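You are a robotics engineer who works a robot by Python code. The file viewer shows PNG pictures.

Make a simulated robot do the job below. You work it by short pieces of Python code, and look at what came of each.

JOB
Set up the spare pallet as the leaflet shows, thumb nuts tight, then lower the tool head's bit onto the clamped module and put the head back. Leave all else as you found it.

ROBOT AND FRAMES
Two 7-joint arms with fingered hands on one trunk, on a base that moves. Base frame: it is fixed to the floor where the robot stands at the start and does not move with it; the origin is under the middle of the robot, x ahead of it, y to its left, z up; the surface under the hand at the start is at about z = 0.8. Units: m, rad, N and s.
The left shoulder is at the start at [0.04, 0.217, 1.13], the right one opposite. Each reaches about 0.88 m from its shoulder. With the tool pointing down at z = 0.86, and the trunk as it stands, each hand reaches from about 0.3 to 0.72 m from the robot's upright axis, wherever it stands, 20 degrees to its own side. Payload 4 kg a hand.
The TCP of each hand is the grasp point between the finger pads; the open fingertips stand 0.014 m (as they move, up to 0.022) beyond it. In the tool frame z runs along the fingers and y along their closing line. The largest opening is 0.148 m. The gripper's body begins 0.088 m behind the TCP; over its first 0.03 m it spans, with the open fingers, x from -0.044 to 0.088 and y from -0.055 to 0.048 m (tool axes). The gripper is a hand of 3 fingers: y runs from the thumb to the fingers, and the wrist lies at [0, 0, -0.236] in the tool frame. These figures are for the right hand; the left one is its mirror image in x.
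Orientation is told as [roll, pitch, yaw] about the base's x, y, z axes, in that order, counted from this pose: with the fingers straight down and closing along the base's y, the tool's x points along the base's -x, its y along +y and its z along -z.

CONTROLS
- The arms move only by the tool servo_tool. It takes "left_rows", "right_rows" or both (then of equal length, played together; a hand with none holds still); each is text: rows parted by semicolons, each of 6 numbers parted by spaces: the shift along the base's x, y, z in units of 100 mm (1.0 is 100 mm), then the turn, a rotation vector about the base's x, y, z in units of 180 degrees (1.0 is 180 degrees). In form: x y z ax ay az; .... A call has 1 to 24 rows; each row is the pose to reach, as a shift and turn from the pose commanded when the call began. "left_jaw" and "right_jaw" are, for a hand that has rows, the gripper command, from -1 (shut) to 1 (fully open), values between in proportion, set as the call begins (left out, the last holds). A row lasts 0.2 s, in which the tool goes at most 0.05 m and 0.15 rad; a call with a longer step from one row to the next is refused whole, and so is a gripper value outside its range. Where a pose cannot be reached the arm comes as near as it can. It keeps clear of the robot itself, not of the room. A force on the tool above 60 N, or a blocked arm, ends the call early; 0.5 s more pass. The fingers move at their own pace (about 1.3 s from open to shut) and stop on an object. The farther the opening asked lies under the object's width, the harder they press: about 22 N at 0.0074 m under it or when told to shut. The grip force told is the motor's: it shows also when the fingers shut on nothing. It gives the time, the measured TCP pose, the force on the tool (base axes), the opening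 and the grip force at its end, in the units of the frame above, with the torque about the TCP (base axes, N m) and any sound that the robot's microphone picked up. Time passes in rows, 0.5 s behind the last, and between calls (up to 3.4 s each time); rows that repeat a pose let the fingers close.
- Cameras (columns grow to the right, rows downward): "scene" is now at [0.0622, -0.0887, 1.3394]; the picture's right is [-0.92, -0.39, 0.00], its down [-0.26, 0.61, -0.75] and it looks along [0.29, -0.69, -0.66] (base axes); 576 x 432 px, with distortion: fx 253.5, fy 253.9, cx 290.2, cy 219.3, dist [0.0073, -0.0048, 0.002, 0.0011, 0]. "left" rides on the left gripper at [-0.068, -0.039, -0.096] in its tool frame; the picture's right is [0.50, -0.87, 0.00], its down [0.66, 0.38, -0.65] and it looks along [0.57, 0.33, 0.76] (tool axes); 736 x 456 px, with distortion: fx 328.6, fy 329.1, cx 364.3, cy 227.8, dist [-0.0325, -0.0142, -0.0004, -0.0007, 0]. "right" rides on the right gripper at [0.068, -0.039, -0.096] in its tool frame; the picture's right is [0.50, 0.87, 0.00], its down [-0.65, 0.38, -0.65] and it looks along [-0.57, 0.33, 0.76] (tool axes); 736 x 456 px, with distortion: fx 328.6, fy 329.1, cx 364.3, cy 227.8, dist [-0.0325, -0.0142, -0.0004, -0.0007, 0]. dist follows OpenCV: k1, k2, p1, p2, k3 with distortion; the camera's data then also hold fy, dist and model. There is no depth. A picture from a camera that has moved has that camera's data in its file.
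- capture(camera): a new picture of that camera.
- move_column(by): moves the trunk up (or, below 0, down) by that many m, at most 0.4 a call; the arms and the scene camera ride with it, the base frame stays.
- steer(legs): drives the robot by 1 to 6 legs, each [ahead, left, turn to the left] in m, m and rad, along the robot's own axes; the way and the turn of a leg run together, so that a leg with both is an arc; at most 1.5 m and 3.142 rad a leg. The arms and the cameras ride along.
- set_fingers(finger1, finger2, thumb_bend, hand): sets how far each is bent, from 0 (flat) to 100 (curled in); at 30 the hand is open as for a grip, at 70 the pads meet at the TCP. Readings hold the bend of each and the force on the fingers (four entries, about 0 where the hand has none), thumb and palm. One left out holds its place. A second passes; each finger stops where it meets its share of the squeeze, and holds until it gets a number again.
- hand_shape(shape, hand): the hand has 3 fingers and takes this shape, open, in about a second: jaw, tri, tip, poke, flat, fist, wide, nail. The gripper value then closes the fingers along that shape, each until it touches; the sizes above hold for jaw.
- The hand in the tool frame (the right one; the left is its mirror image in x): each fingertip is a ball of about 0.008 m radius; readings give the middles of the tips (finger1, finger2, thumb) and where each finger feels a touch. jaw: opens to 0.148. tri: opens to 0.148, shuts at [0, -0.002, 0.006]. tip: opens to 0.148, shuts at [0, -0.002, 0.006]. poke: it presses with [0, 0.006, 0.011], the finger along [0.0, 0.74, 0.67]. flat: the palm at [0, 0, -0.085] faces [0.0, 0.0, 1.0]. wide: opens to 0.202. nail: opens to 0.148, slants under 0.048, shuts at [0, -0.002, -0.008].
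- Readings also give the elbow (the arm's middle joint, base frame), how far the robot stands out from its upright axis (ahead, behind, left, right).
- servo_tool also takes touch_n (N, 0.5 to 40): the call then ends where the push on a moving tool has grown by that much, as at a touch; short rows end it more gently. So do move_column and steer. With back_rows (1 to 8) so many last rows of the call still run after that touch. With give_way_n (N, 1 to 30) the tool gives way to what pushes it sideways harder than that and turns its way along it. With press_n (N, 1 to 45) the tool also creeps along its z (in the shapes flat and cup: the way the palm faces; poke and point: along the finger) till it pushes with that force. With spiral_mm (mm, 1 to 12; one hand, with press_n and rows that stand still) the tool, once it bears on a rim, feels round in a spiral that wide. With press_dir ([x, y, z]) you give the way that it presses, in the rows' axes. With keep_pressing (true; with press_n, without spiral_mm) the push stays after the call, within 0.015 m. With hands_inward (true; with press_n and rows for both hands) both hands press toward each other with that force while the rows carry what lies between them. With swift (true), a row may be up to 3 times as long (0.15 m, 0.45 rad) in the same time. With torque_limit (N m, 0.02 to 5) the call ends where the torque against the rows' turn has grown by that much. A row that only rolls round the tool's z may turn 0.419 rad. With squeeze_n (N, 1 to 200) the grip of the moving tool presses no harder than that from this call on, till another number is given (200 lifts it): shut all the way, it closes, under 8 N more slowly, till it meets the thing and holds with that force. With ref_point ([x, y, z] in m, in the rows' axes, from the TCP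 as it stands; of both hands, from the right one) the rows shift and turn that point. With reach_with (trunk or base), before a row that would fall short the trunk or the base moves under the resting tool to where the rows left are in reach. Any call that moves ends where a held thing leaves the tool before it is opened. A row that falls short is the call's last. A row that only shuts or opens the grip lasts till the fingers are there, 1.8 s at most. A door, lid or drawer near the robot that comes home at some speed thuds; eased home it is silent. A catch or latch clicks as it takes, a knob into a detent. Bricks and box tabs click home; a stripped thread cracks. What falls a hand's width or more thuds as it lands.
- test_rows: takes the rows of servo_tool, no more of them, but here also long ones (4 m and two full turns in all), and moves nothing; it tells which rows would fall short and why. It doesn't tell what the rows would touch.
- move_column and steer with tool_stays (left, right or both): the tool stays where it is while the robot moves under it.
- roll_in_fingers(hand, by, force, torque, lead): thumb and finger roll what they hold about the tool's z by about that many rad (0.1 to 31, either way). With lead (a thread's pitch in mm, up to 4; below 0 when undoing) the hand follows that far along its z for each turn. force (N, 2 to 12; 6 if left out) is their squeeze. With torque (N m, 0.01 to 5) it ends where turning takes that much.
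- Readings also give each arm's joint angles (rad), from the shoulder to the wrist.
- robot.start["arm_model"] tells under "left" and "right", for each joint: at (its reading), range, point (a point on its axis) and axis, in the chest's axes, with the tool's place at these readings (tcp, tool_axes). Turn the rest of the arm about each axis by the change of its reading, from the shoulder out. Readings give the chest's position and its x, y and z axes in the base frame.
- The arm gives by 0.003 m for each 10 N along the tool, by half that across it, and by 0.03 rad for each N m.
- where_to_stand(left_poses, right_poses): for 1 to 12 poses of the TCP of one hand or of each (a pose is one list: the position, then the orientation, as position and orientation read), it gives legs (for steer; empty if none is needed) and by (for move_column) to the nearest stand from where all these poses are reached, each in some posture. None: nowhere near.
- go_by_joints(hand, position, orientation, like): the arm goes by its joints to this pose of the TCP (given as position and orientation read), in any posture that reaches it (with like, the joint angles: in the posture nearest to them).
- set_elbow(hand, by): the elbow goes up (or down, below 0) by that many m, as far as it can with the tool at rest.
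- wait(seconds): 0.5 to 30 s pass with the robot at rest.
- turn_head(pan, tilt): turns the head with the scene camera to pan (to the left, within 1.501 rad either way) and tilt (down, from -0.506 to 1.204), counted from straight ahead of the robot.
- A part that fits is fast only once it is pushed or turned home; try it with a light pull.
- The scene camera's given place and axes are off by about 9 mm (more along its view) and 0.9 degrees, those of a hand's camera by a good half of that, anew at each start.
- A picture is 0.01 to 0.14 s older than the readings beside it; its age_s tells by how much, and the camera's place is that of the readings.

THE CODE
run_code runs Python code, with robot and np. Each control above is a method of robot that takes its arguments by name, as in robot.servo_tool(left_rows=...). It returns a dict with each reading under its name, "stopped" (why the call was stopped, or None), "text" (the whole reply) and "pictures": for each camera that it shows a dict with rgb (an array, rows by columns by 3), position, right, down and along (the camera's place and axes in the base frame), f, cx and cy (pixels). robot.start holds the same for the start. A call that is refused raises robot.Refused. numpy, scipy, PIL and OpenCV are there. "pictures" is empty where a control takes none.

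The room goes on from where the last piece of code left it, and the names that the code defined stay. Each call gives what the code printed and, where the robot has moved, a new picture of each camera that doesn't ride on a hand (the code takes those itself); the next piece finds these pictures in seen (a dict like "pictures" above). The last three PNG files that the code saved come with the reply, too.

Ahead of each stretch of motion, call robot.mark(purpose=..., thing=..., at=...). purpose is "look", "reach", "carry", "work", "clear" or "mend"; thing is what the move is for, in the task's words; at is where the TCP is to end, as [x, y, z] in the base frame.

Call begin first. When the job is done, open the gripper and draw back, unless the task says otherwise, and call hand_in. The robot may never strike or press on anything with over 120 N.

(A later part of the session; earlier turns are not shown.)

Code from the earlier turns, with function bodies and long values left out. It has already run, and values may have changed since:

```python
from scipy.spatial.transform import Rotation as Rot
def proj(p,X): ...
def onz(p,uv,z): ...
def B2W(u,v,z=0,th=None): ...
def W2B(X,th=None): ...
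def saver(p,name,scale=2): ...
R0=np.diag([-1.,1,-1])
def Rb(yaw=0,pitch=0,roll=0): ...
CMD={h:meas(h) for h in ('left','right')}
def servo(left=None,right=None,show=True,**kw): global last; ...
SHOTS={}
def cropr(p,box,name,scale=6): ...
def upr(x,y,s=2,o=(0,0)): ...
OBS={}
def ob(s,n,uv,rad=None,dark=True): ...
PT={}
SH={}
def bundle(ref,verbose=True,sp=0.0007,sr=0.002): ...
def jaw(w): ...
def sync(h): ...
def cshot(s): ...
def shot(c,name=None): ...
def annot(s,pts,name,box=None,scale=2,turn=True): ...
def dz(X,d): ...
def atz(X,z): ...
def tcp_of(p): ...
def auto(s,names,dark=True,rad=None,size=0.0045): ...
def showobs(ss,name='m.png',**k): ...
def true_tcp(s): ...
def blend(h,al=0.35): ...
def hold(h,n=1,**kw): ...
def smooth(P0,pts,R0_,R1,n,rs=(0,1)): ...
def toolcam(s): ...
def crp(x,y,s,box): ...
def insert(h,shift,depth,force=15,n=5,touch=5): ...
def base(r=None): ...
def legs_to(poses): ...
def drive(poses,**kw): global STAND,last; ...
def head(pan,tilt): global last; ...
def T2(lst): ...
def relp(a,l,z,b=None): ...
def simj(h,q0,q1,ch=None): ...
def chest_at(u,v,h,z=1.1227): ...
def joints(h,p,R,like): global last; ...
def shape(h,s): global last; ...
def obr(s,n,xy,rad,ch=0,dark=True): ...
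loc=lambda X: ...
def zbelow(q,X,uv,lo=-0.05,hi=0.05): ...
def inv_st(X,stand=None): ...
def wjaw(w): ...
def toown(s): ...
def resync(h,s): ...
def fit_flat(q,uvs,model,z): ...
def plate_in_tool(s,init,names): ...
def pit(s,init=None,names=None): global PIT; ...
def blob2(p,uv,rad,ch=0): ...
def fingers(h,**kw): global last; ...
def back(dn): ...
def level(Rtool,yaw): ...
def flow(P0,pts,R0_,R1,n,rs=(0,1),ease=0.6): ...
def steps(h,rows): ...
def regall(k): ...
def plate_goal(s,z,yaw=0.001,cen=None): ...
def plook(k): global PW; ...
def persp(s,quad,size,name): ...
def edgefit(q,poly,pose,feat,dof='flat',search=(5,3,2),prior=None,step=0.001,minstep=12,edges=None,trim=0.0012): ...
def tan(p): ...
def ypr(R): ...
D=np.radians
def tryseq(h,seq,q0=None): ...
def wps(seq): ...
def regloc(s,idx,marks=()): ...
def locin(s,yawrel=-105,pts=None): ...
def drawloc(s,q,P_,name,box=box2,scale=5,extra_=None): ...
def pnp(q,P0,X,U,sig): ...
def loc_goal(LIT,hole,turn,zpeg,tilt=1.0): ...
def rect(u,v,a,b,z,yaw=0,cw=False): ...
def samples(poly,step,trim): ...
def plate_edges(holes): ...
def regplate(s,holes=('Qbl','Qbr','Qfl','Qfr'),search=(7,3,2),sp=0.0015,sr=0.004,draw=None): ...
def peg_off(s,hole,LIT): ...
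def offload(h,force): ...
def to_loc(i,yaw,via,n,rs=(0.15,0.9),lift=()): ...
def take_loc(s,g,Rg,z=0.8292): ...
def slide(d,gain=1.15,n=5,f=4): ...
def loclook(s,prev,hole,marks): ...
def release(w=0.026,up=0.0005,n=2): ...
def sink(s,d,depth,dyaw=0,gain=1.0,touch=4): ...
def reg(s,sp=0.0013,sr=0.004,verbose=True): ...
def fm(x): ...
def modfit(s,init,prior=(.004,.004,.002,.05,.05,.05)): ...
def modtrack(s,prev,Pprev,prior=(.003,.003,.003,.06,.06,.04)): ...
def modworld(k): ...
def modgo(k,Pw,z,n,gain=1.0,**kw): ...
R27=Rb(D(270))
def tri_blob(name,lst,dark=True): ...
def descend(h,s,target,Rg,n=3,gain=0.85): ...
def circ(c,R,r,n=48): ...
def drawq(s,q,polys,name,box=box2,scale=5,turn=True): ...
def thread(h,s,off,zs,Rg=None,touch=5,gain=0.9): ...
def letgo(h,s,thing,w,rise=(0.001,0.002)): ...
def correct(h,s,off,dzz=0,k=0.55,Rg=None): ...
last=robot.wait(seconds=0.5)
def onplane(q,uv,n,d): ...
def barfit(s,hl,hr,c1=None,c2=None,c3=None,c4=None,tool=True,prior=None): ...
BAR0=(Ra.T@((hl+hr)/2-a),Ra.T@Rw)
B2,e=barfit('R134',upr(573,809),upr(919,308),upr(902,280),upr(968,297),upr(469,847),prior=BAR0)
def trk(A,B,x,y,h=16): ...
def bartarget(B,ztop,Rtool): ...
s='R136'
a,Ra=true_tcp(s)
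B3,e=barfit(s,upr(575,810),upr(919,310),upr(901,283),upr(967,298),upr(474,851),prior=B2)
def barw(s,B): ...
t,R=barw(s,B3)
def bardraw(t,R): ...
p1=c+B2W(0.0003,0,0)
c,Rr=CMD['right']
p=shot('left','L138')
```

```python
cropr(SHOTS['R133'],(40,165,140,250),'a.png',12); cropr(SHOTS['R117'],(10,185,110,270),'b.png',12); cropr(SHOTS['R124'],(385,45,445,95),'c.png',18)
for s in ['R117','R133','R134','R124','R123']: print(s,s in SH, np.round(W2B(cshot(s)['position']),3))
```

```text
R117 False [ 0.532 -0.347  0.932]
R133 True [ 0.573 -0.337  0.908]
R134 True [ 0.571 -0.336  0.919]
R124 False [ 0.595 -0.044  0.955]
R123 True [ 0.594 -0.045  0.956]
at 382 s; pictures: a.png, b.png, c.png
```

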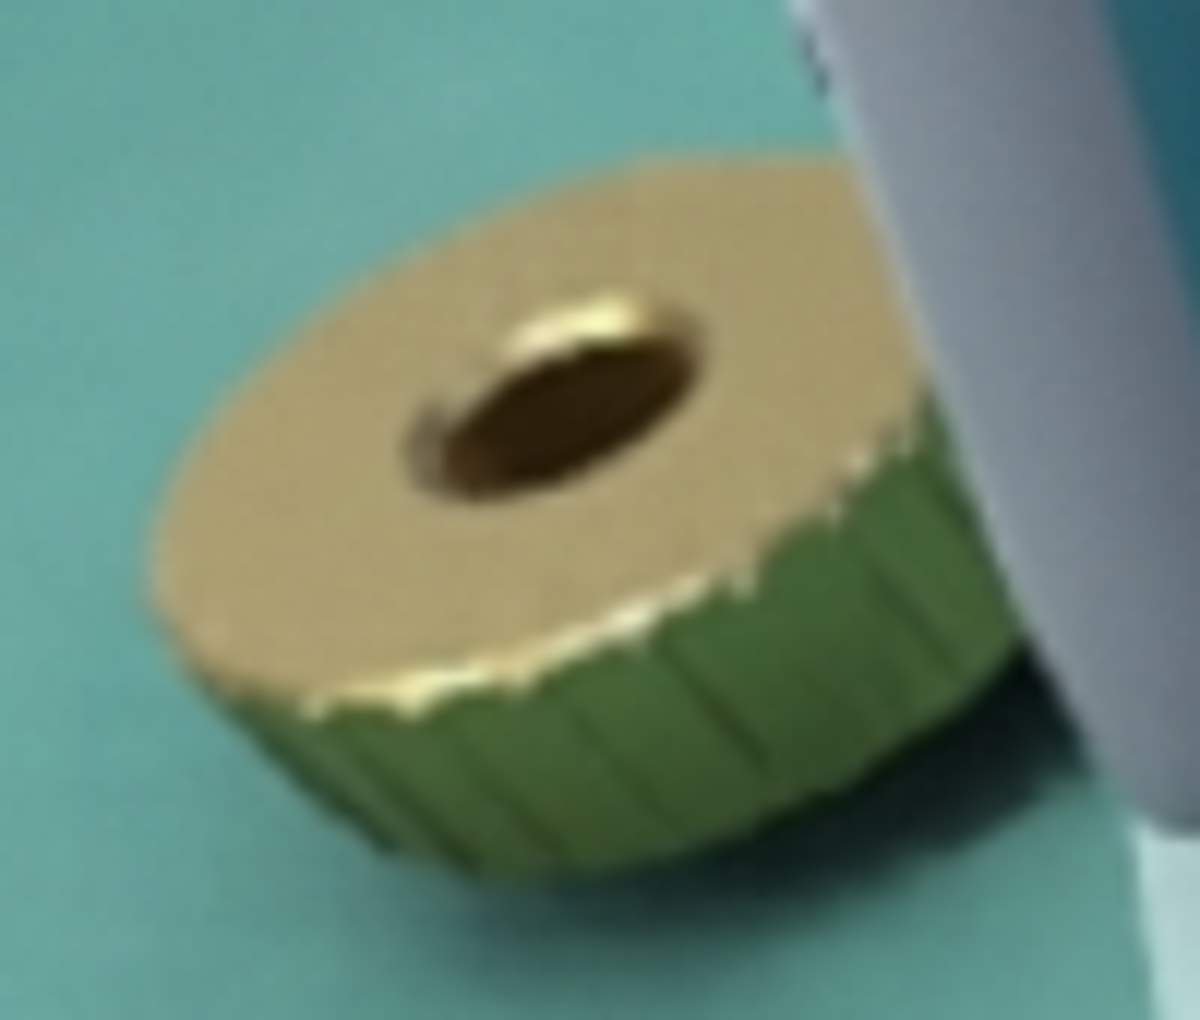

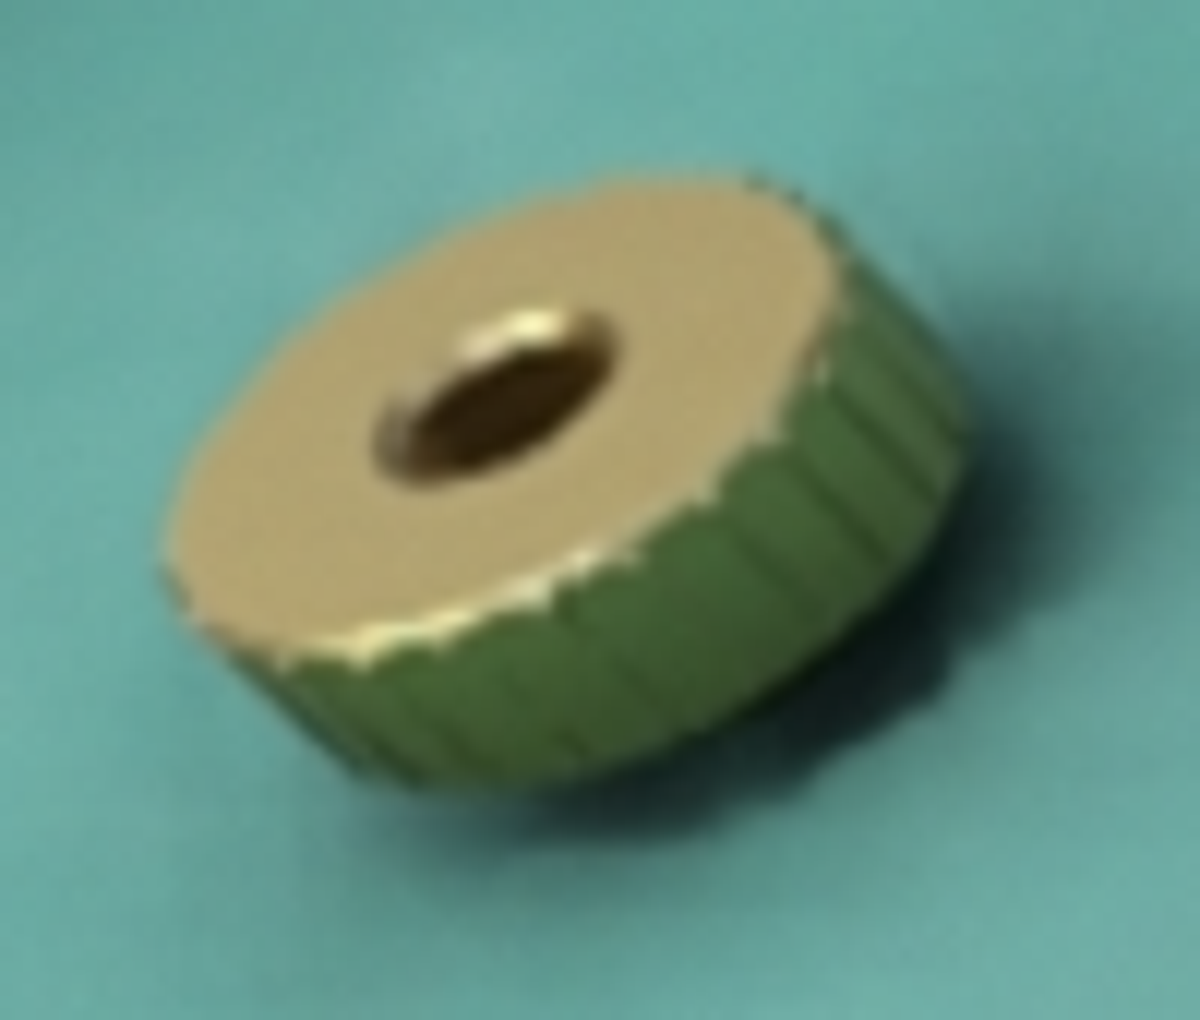

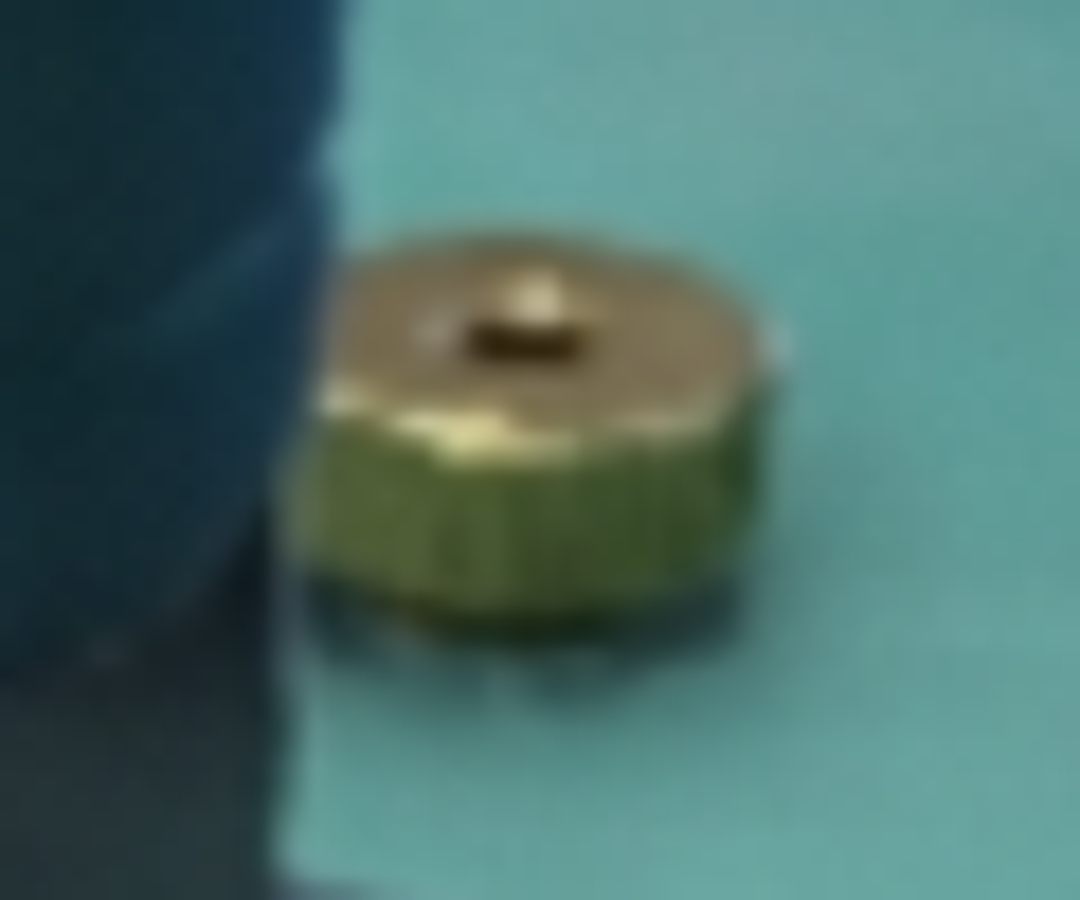

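```python
SH['R124']=SH['R123'].copy()
X,e=T2([('R133',crp(555,398,12,(40,165))),('R124',crp(520,325,18,(385,45))),('R134',upr(202,427))]); print(W2B(X),e)
def nutdraw(X,r=0.014,h=0.011,hb=0.0155,rb=0.009): 
    return {'t':circ(X,np.eye(3),r),'b':circ(dz(X,-h),np.eye(3),r),'h':circ(X,np.eye(3),0.005),'boss':circ(dz(X,-hb),np.eye(3),rb)}
annot('R133',nutdraw(X),'a.png',(40,165,140,250),12); annot('R124',nutdraw(X),'b.png',(385,45,445,95),18)
```

```text
[ 0.7269 -0.3604  0.8154] [array([-0.1, -0.2]), array([0. , 0.1]), array([-0., -0.])]
at 382 s; pictures: a.png, b.png
```

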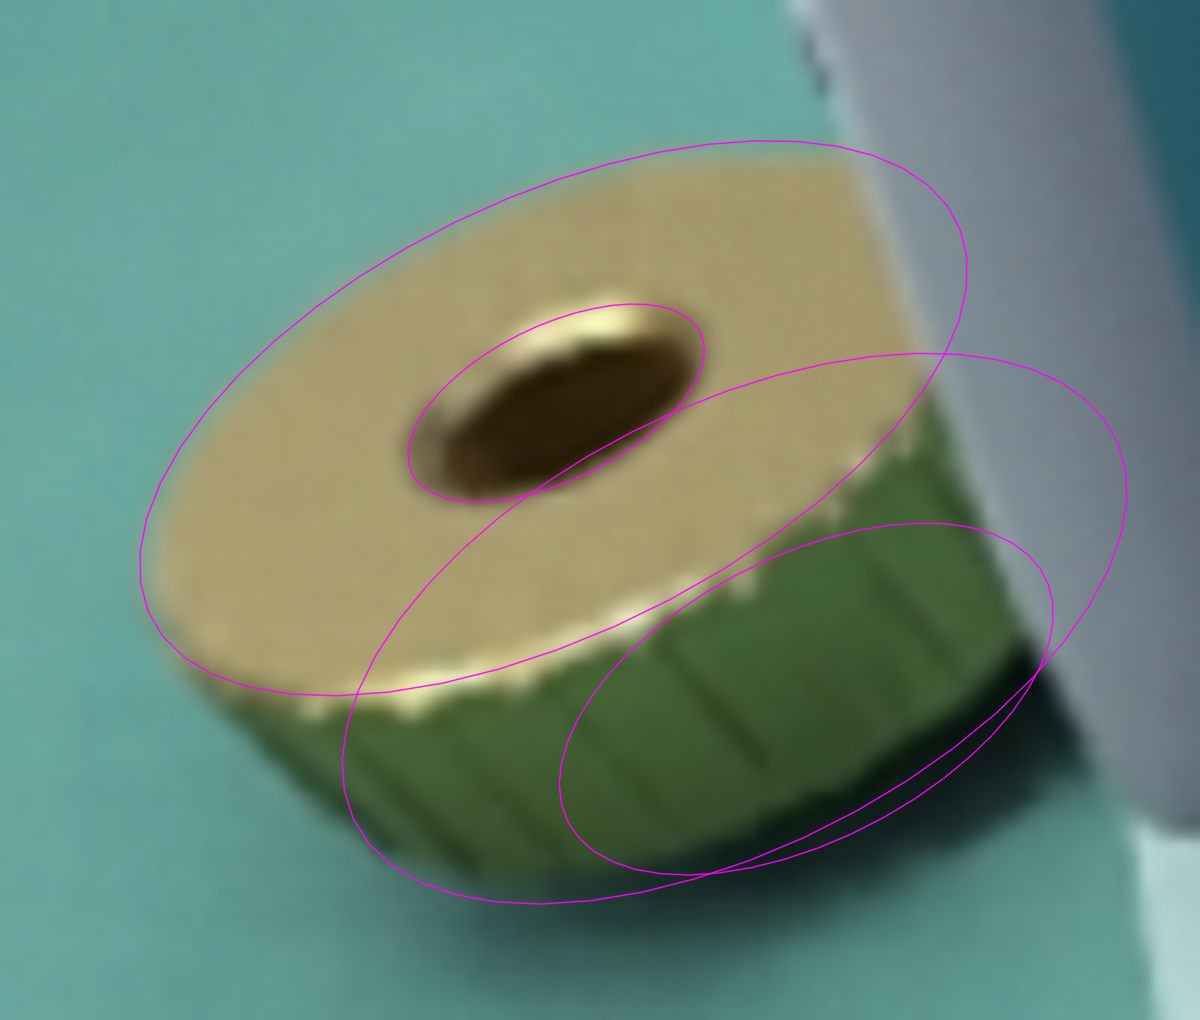

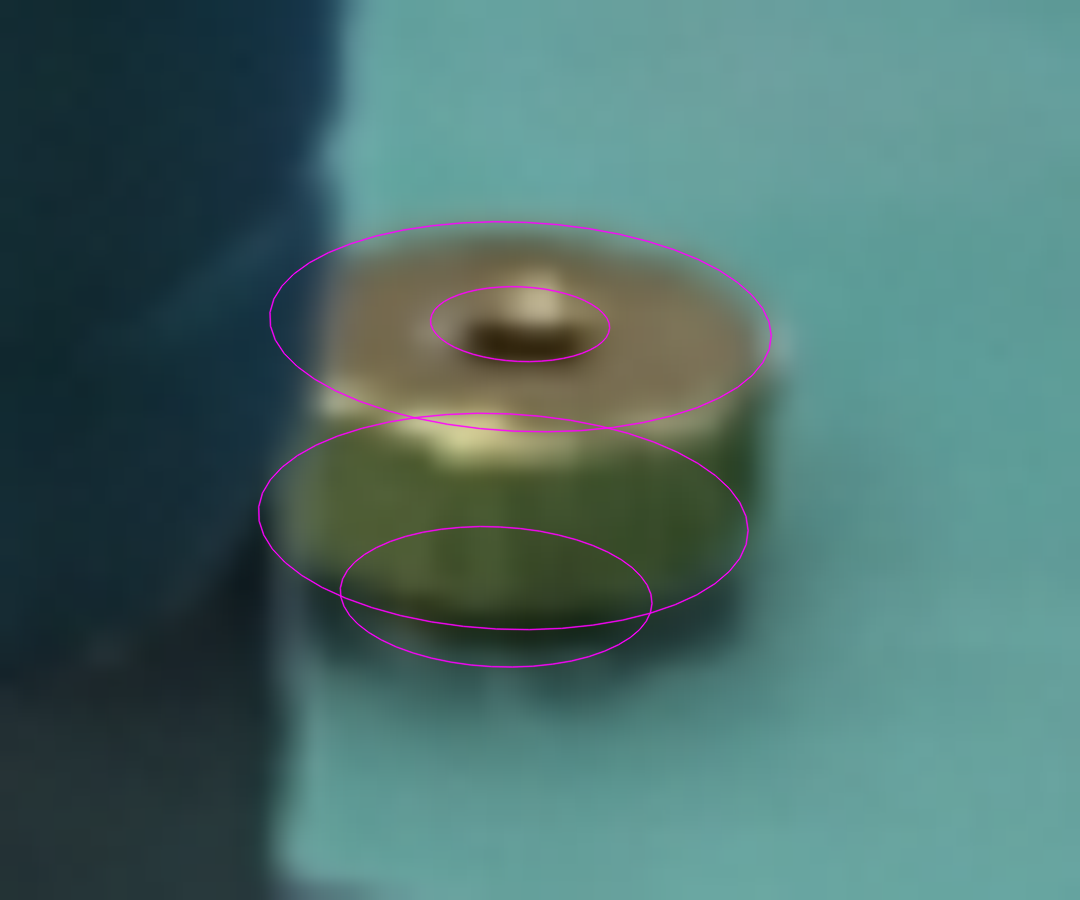

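```python
PT['N2']=X
s='R138'; ob(s,'RbR',upr(1084,150),5); ob(s,'RbL',upr(1006,300),7); reg(s,verbose=False); regplate(s,holes=())
r=letgo('right',s,'clamp bar',0.036)
c,Rr=CMD['right']
tgt=atz(PT['N2'],0.826)
robot.mark(purpose='reach',thing='thumb nut',at=list(map(float,atz(tgt,0.803))))
rows=flow(c,[dz(c,0.02),B2W(0.655,-0.19,0.900),B2W(0.695,-0.28,0.892),B2W(0.723,-0.35,0.85),tgt],Rr,R27,13,ease=0.7)
print(steps('right',rows))
r=servo(right=rows+[rows[-1]],right_jaw=jaw(0.041))
p=shot('right','R139'); saver(p,'a.png',2)
p=shot('left','L139'); cropr(p,(380,0,580,150),'b.png',6)
```

```text
R138 shift [-2.2  0.5 -0.2  1.3 -0.9 -1.3] edges [82] of 83 med 0.13 {'RbR': [0.3, 0.0], 'RbL': [-0.5, 2.0]}
(np.float64(0.028186077161151166), np.float64(0.0023979385992288654))
right B=[ 0.7295 -0.3626  0.8266] rpy=[-0.006 -0.004 -1.569] F=[ 0.2 -0.5  0.2] M=[-0.03 -0.   -0.02] w=0.0401 g=0.0 ff=[0.1, 0.0, 0.0, 0.0, 0.1, 0.1] q=[ 1.72  0.55 -2.03  1.5  -1.82  1.43 -2.66]
  t=386.5 stopped=None right joints allow a turn about the tool's z of: [6.109, -0.349]
at 387 s; pictures: scene, a.png, b.png
```

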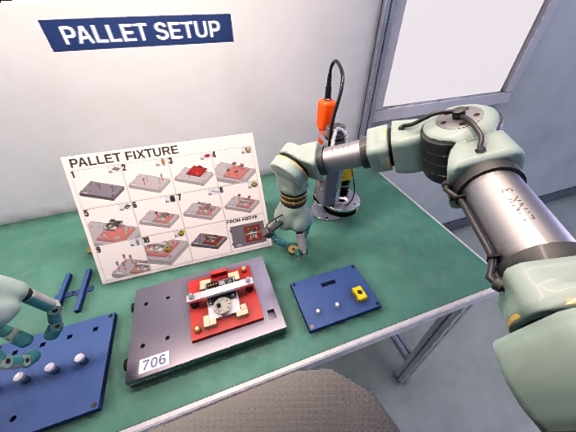

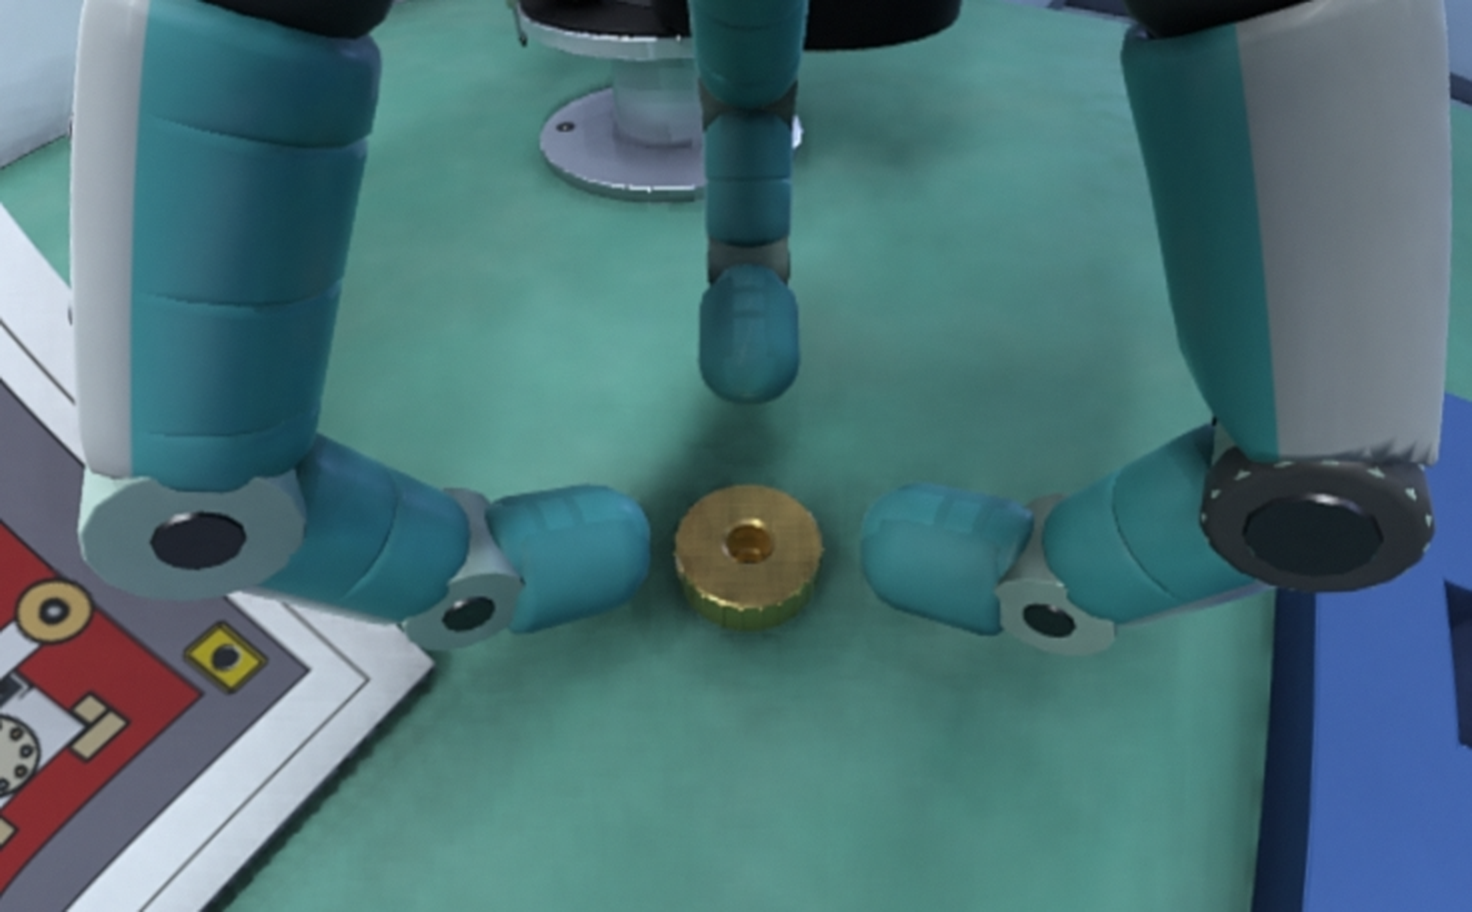

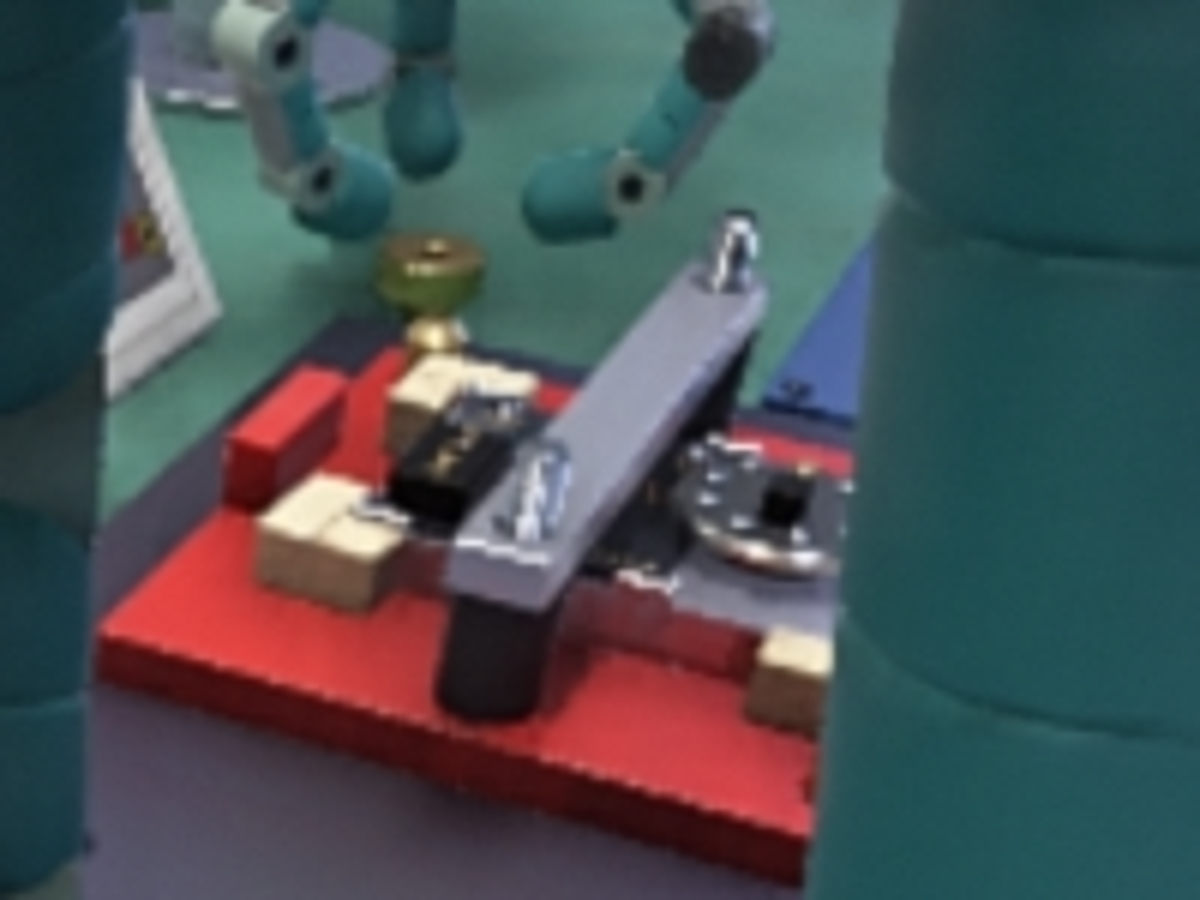

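```python
s='R139'; OBS[(s,'N2')]=upr(748,541); OBS[(s,'Tk3')]=upr(566,127); reg(s)
annot(s,nutdraw(PT['N2']),'a.png',(325,230,425,330),10)
a,Ra=toown(s); print(W2B(a-PT['N2']))
```

```text
R139 shift [-1.7 -0.2  0.2  0.8  0.4  6.1] res {'N2': [-0.2, 0.0], 'Tk3': [0.3, -0.1]} tcp [ 0.7271 -0.3628  0.8252]
[ 0.0002 -0.0024  0.0099]
at 387 s; pictures: a.png
```

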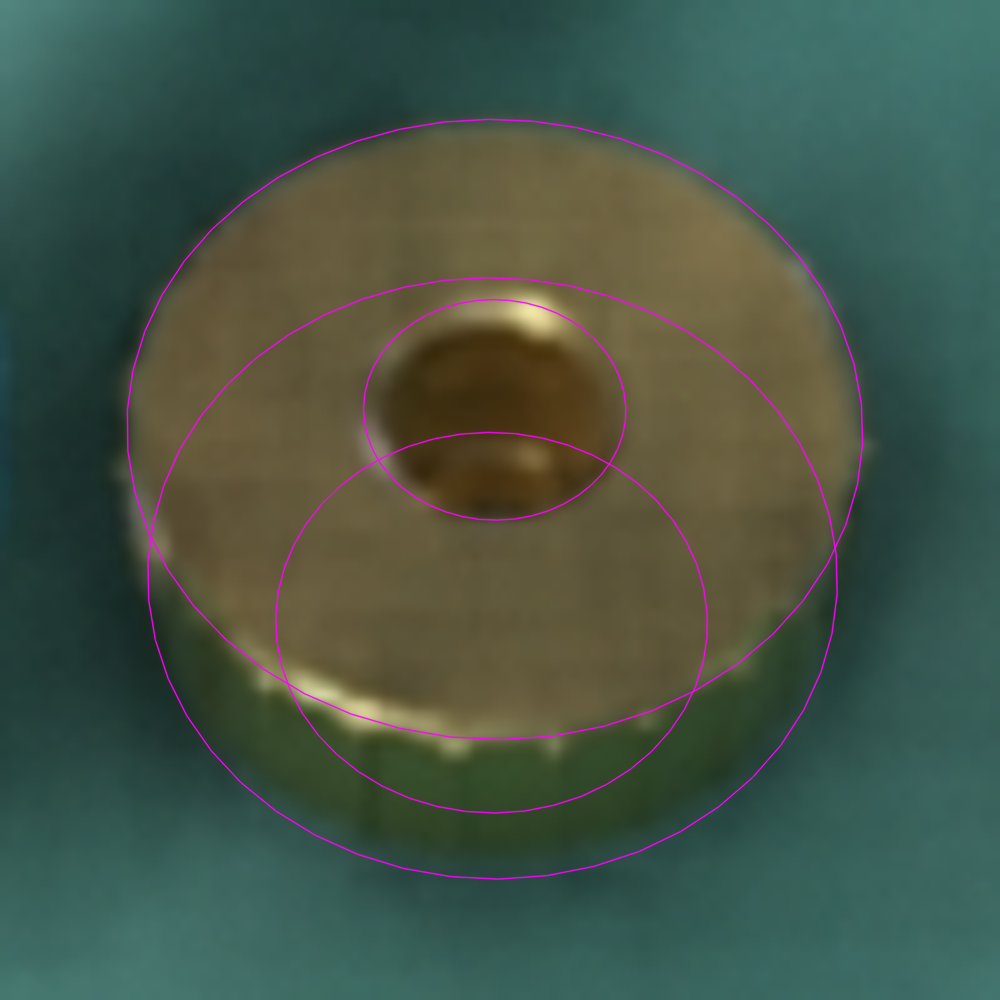

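```python
a,Ra=toown('R139'); off=a-PT['N2']
p1,Rg=correct('right','R139',off,k=0.35,Rg=R27)
r=servo(right=[(atz(p1,z),R27) for z in (0.819,0.811,0.8055,0.8030)])
p=shot('right','R140')
s='R140'; q=cshot(s); print(proj(q,PT['N2'])[0], np.array([735,455])-proj(q,PT['N2'])[0])
saver(p,'a.png',2)
```

```text
lag [-0.2  2.4  0. ]
right B=[ 0.7277 -0.3599  0.8049] rpy=[-0.003  0.001 -1.577] F=[-0.1  1.3 -1.4] M=[-0.03 -0.01 -0.01] w=0.0401 g=0.1 ff=[0.1, 0.0, 0.1, 0.1, 0.0, 0.0] q=[ 1.68  0.54 -2.03  1.49 -1.83  1.39 -2.62]
  t=387.7 stopped=None right joints allow a turn about the tool's z of: [6.109, -0.349]
[348.5609 223.7939] [386.4391 231.2061]
at 388 s; pictures: scene, a.png
```

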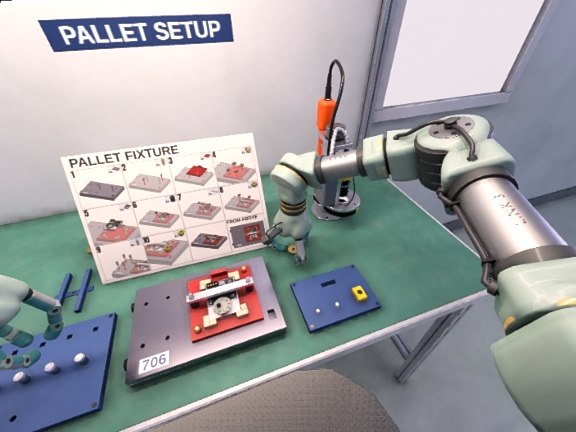

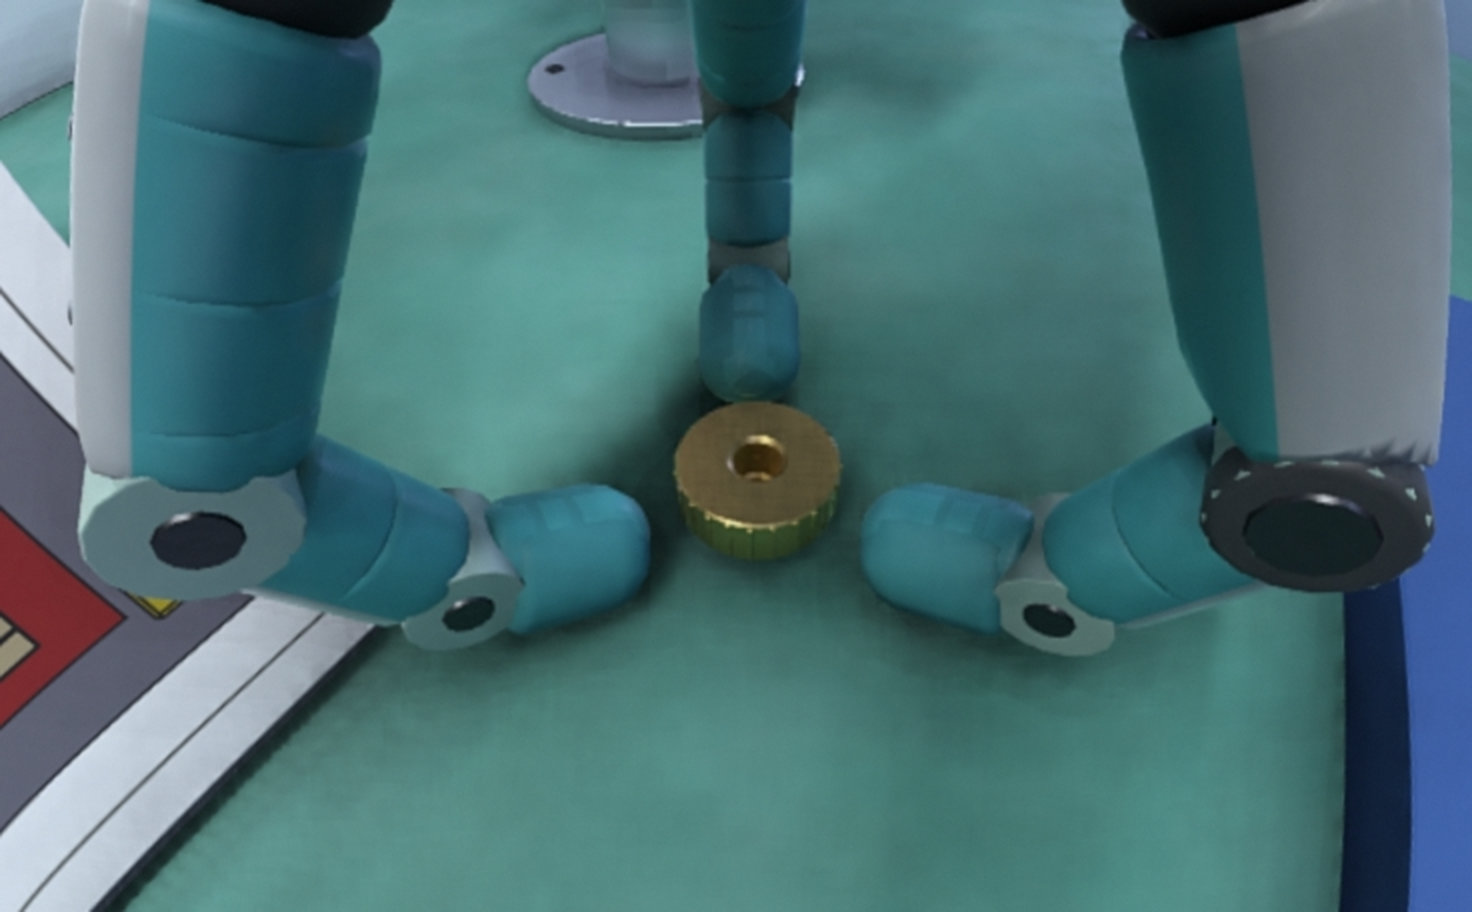

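```python
s='R140'; OBS[(s,'N2')]=upr(758,457); OBS[(s,'Tk3')]=upr(556,69); reg(s)
a,Ra=toown(s); print(W2B(a-PT['N2']))
r=hold('right',2,right_jaw=-1,squeeze_n=9)
print(last['right_fingertips'],last.get('right_touch'))
p=shot('right','R141'); saver(p,'a.png',2)
```

```text
R140 shift [-2.6  1.  -0.1  0.2 -0.4  8. ] res {'N2': [-0.3, -0.0], 'Tk3': [0.4, -0.1]} tcp [ 0.7273 -0.3599  0.8037]
[ 0.0004  0.0005 -0.0117]
right B=[ 0.7276 -0.3601  0.8045] rpy=[-0.003  0.001 -1.577] F=[-0.4 -0.6 -1.6] M=[-0.02  0.01 -0.04] w=0.0246 g=6.8 ff=[4.2, 4.3, 0.0, 0.0, 3.5, 0.0] q=[ 1.68  0.55 -2.03  1.49 -1.83  1.39 -2.62]
  t=389.1 stopped=None right joints allow a turn about the tool's z of: [6.109, -0.349]
[[0.0162, 0.0093, -0.008], [-0.0174, 0.0102, -0.0089], [0.0002, -0.0212, -0.009]] [[0.0114, 0.0057, -0.0083], [-0.0121, 0.0058, -0.0097], [-0.001, -0.0146, -0.0093]]
at 389 s; pictures: scene, a.png
```

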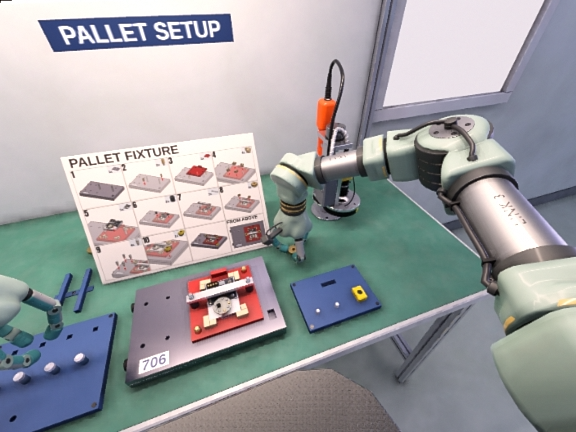

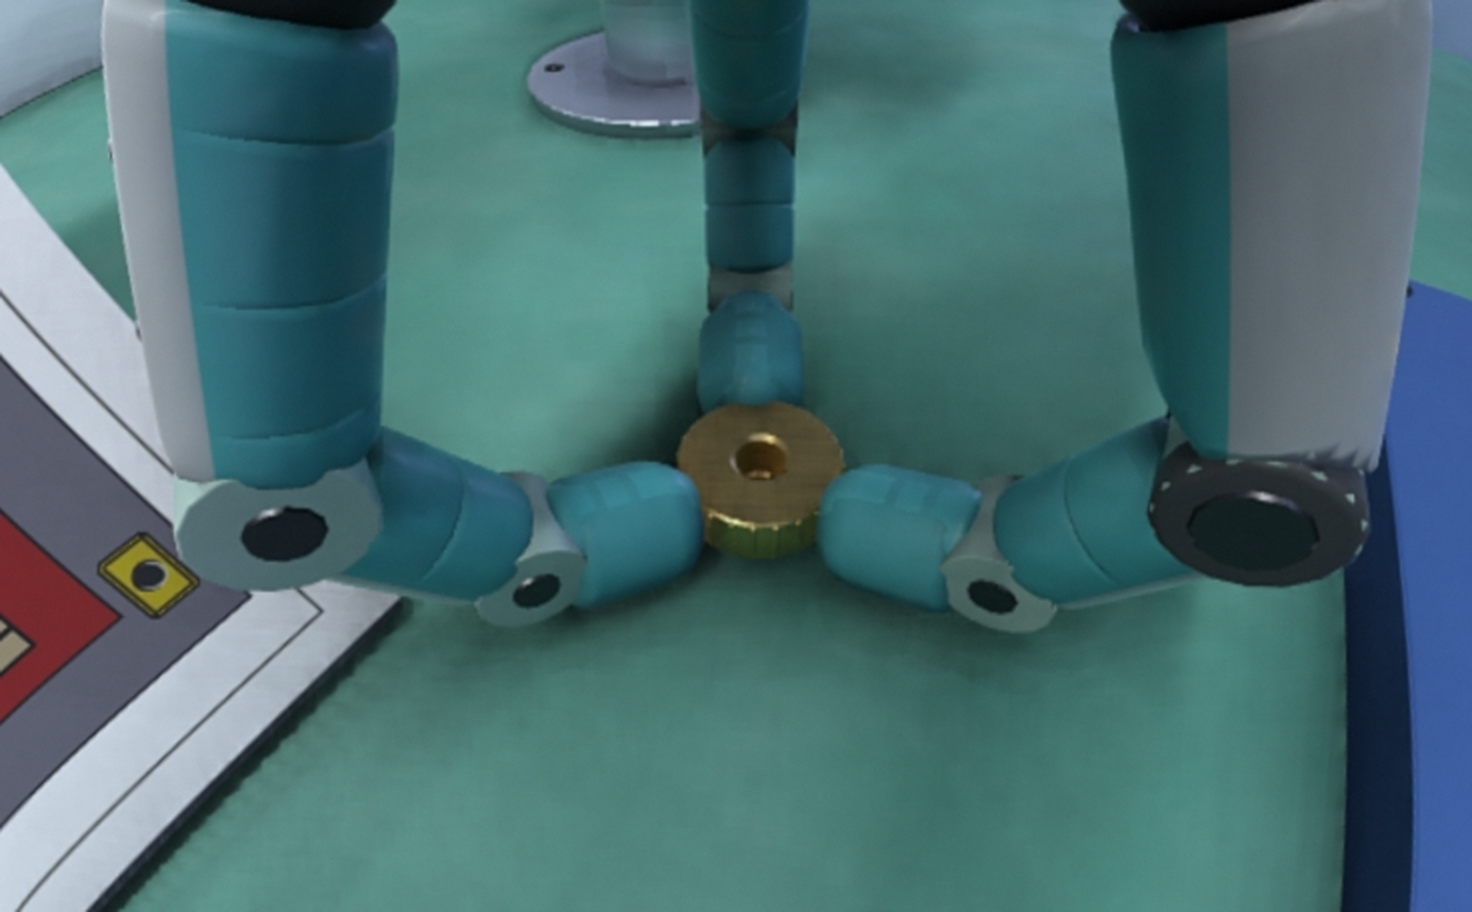

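```python
s='R141'; OBS[(s,'N2')]=upr(761,457); OBS[(s,'Tk3')]=upr(554,68); SH[s]=SH['R140'].copy()
a,Ra=true_tcp(s); NT=Ra.T@(onz(cshot(s),upr(761,457),PT['N2'][2])-a); print('nut in tool',NT)
R29=Rb(D(290))
tgt=atz(PT['s2'],0.880+0.006+0.015)-R29@NT
robot.mark(purpose='carry',thing='thumb nut',at=list(map(float,dz(tgt,-0.008))))
resync('right',s); c,Rr=CMD['right']
rows=flow(c,[dz(c,0.025),B2W(0.712,-0.335,0.875),B2W(0.665,-0.27,0.903),B2W(0.634,-0.23,0.897),tgt],Rr,R29,14,rs=(0.3,0.95),ease=0.8)
print(steps('right',rows))
r=servo(right=rows+[rows[-1]]*2)
print(last['right_fingertips'],last.get('right_touch'))
p=shot('right','R142'); saver(p,'a.png',2)
p=shot('left','L142'); cropr(p,(460,0,560,90),'b.png',10)
```

```text
nut in tool [-0.0004 -0.0009 -0.012 ]
(np.float64(0.024299606385771114), np.float64(0.04618913777393798))
right B=[ 0.63   -0.2223  0.8893] rpy=[ 0.005 -0.004 -1.221] F=[ 0.9 -0.1  0. ] M=[ 0.02  0.02 -0.02] w=0.0248 g=6.1 ff=[3.9, 4.1, 0.0, 0.0, 4.0, 0.1] q=[ 1.84  0.36 -1.94  1.85 -1.83  1.48 -2.49]
  t=392.4 stopped=None right joints allow a turn about the tool's z of: [6.109, -0.524]
[[0.0162, 0.0093, -0.008], [-0.0166, 0.0101, -0.0073], [0.0002, -0.0212, -0.009]] [[0.0104, 0.0052, -0.0076], [-0.0124, 0.006, -0.0085], [-0.0007, -0.0145, -0.0085]]
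at 392 s; pictures: scene, a.png, b.png
```

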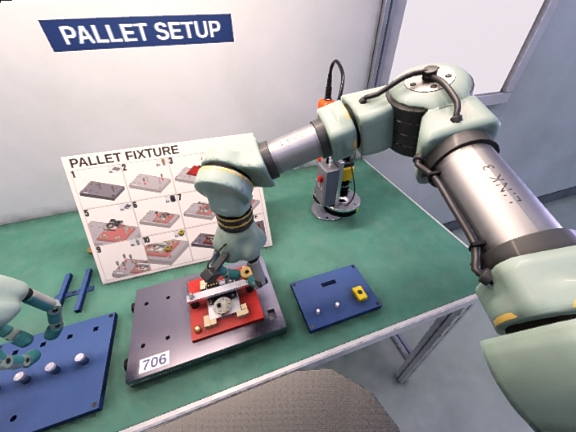

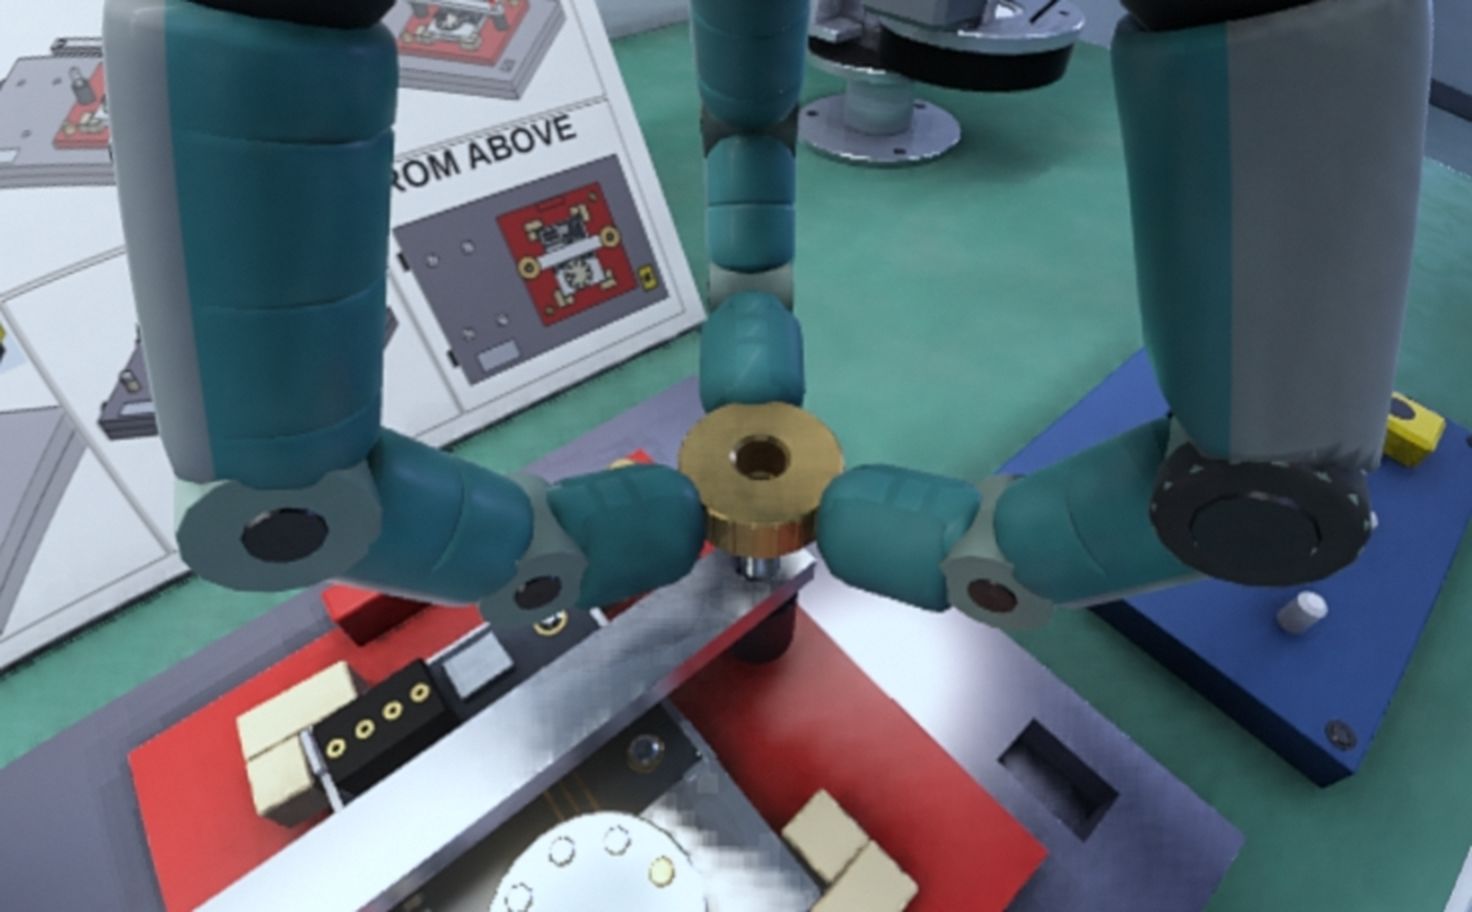

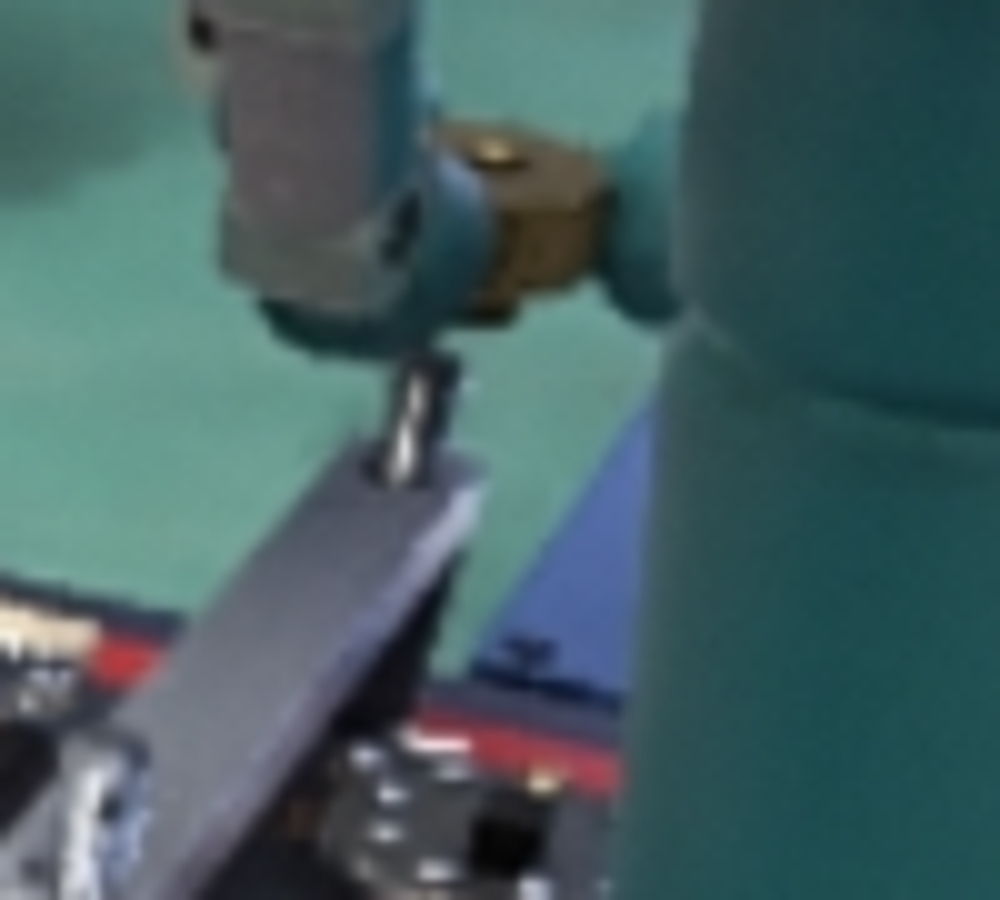

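```python
s='R142'; ob(s,'RfL',upr(1340,735),10); OBS[(s,'Tk2')]=upr(899,151); OBS[(s,'Tk1')]=upr(926,108); OBS[(s,'Tk3')]=upr(811,115)
reg(s); regplate(s,holes=())
a,Ra=true_tcp(s); Nw=a+Ra@NT; print('nut-stud',np.round(W2B(Nw-PT['s2'])*1000,1),ypr(Ra@R0))
d=nutdraw(Nw,h=0.010,hb=0.015,rb=0.008); d['st']=circ(atz(PT['s2'],0.867),np.eye(3),0.004); d['sp']=circ(atz(PT['s2'],0.838),np.eye(3),0.009); d['st2']=circ(PT['s2'],np.eye(3),0.003)
annot(s,d,'a.png',(320,190,440,340),8)
SH['L142']=SH['L136'].copy(); regplate('L142',holes=())
annot('L142',d,'b.png',(475,0,535,60),16)
```

```text
R142 shift [-2.2 -0.2  0.7  1.   3.9  1.2] res {'RfL': [-0.1, 0.1], 'Tk2': [-0.7, -0.9], 'Tk1': [3.0, 0.3], 'Tk3': [0.2, 0.2]} tcp [ 0.6301 -0.222   0.8896]
R142 shift [-2.7 -0.3  0.1 -0.7  3.3  0.7] edges [54] of 57 med 0.21 {'RfL': [-0.1, 0.5], 'Tk2': [-0.2, -0.9], 'Tk1': [3.5, 0.2], 'Tk3': [0.7, 0.1]}
nut-stud [ 0.4 -0.  21. ] [ 0.0014 -0.0026 -1.2223]
L142 shift [-0.5 -0.8 -0.1  4.  -0.8  0.2] edges [70] of 72 med 0.13
at 392 s; pictures: a.png, b.png
```

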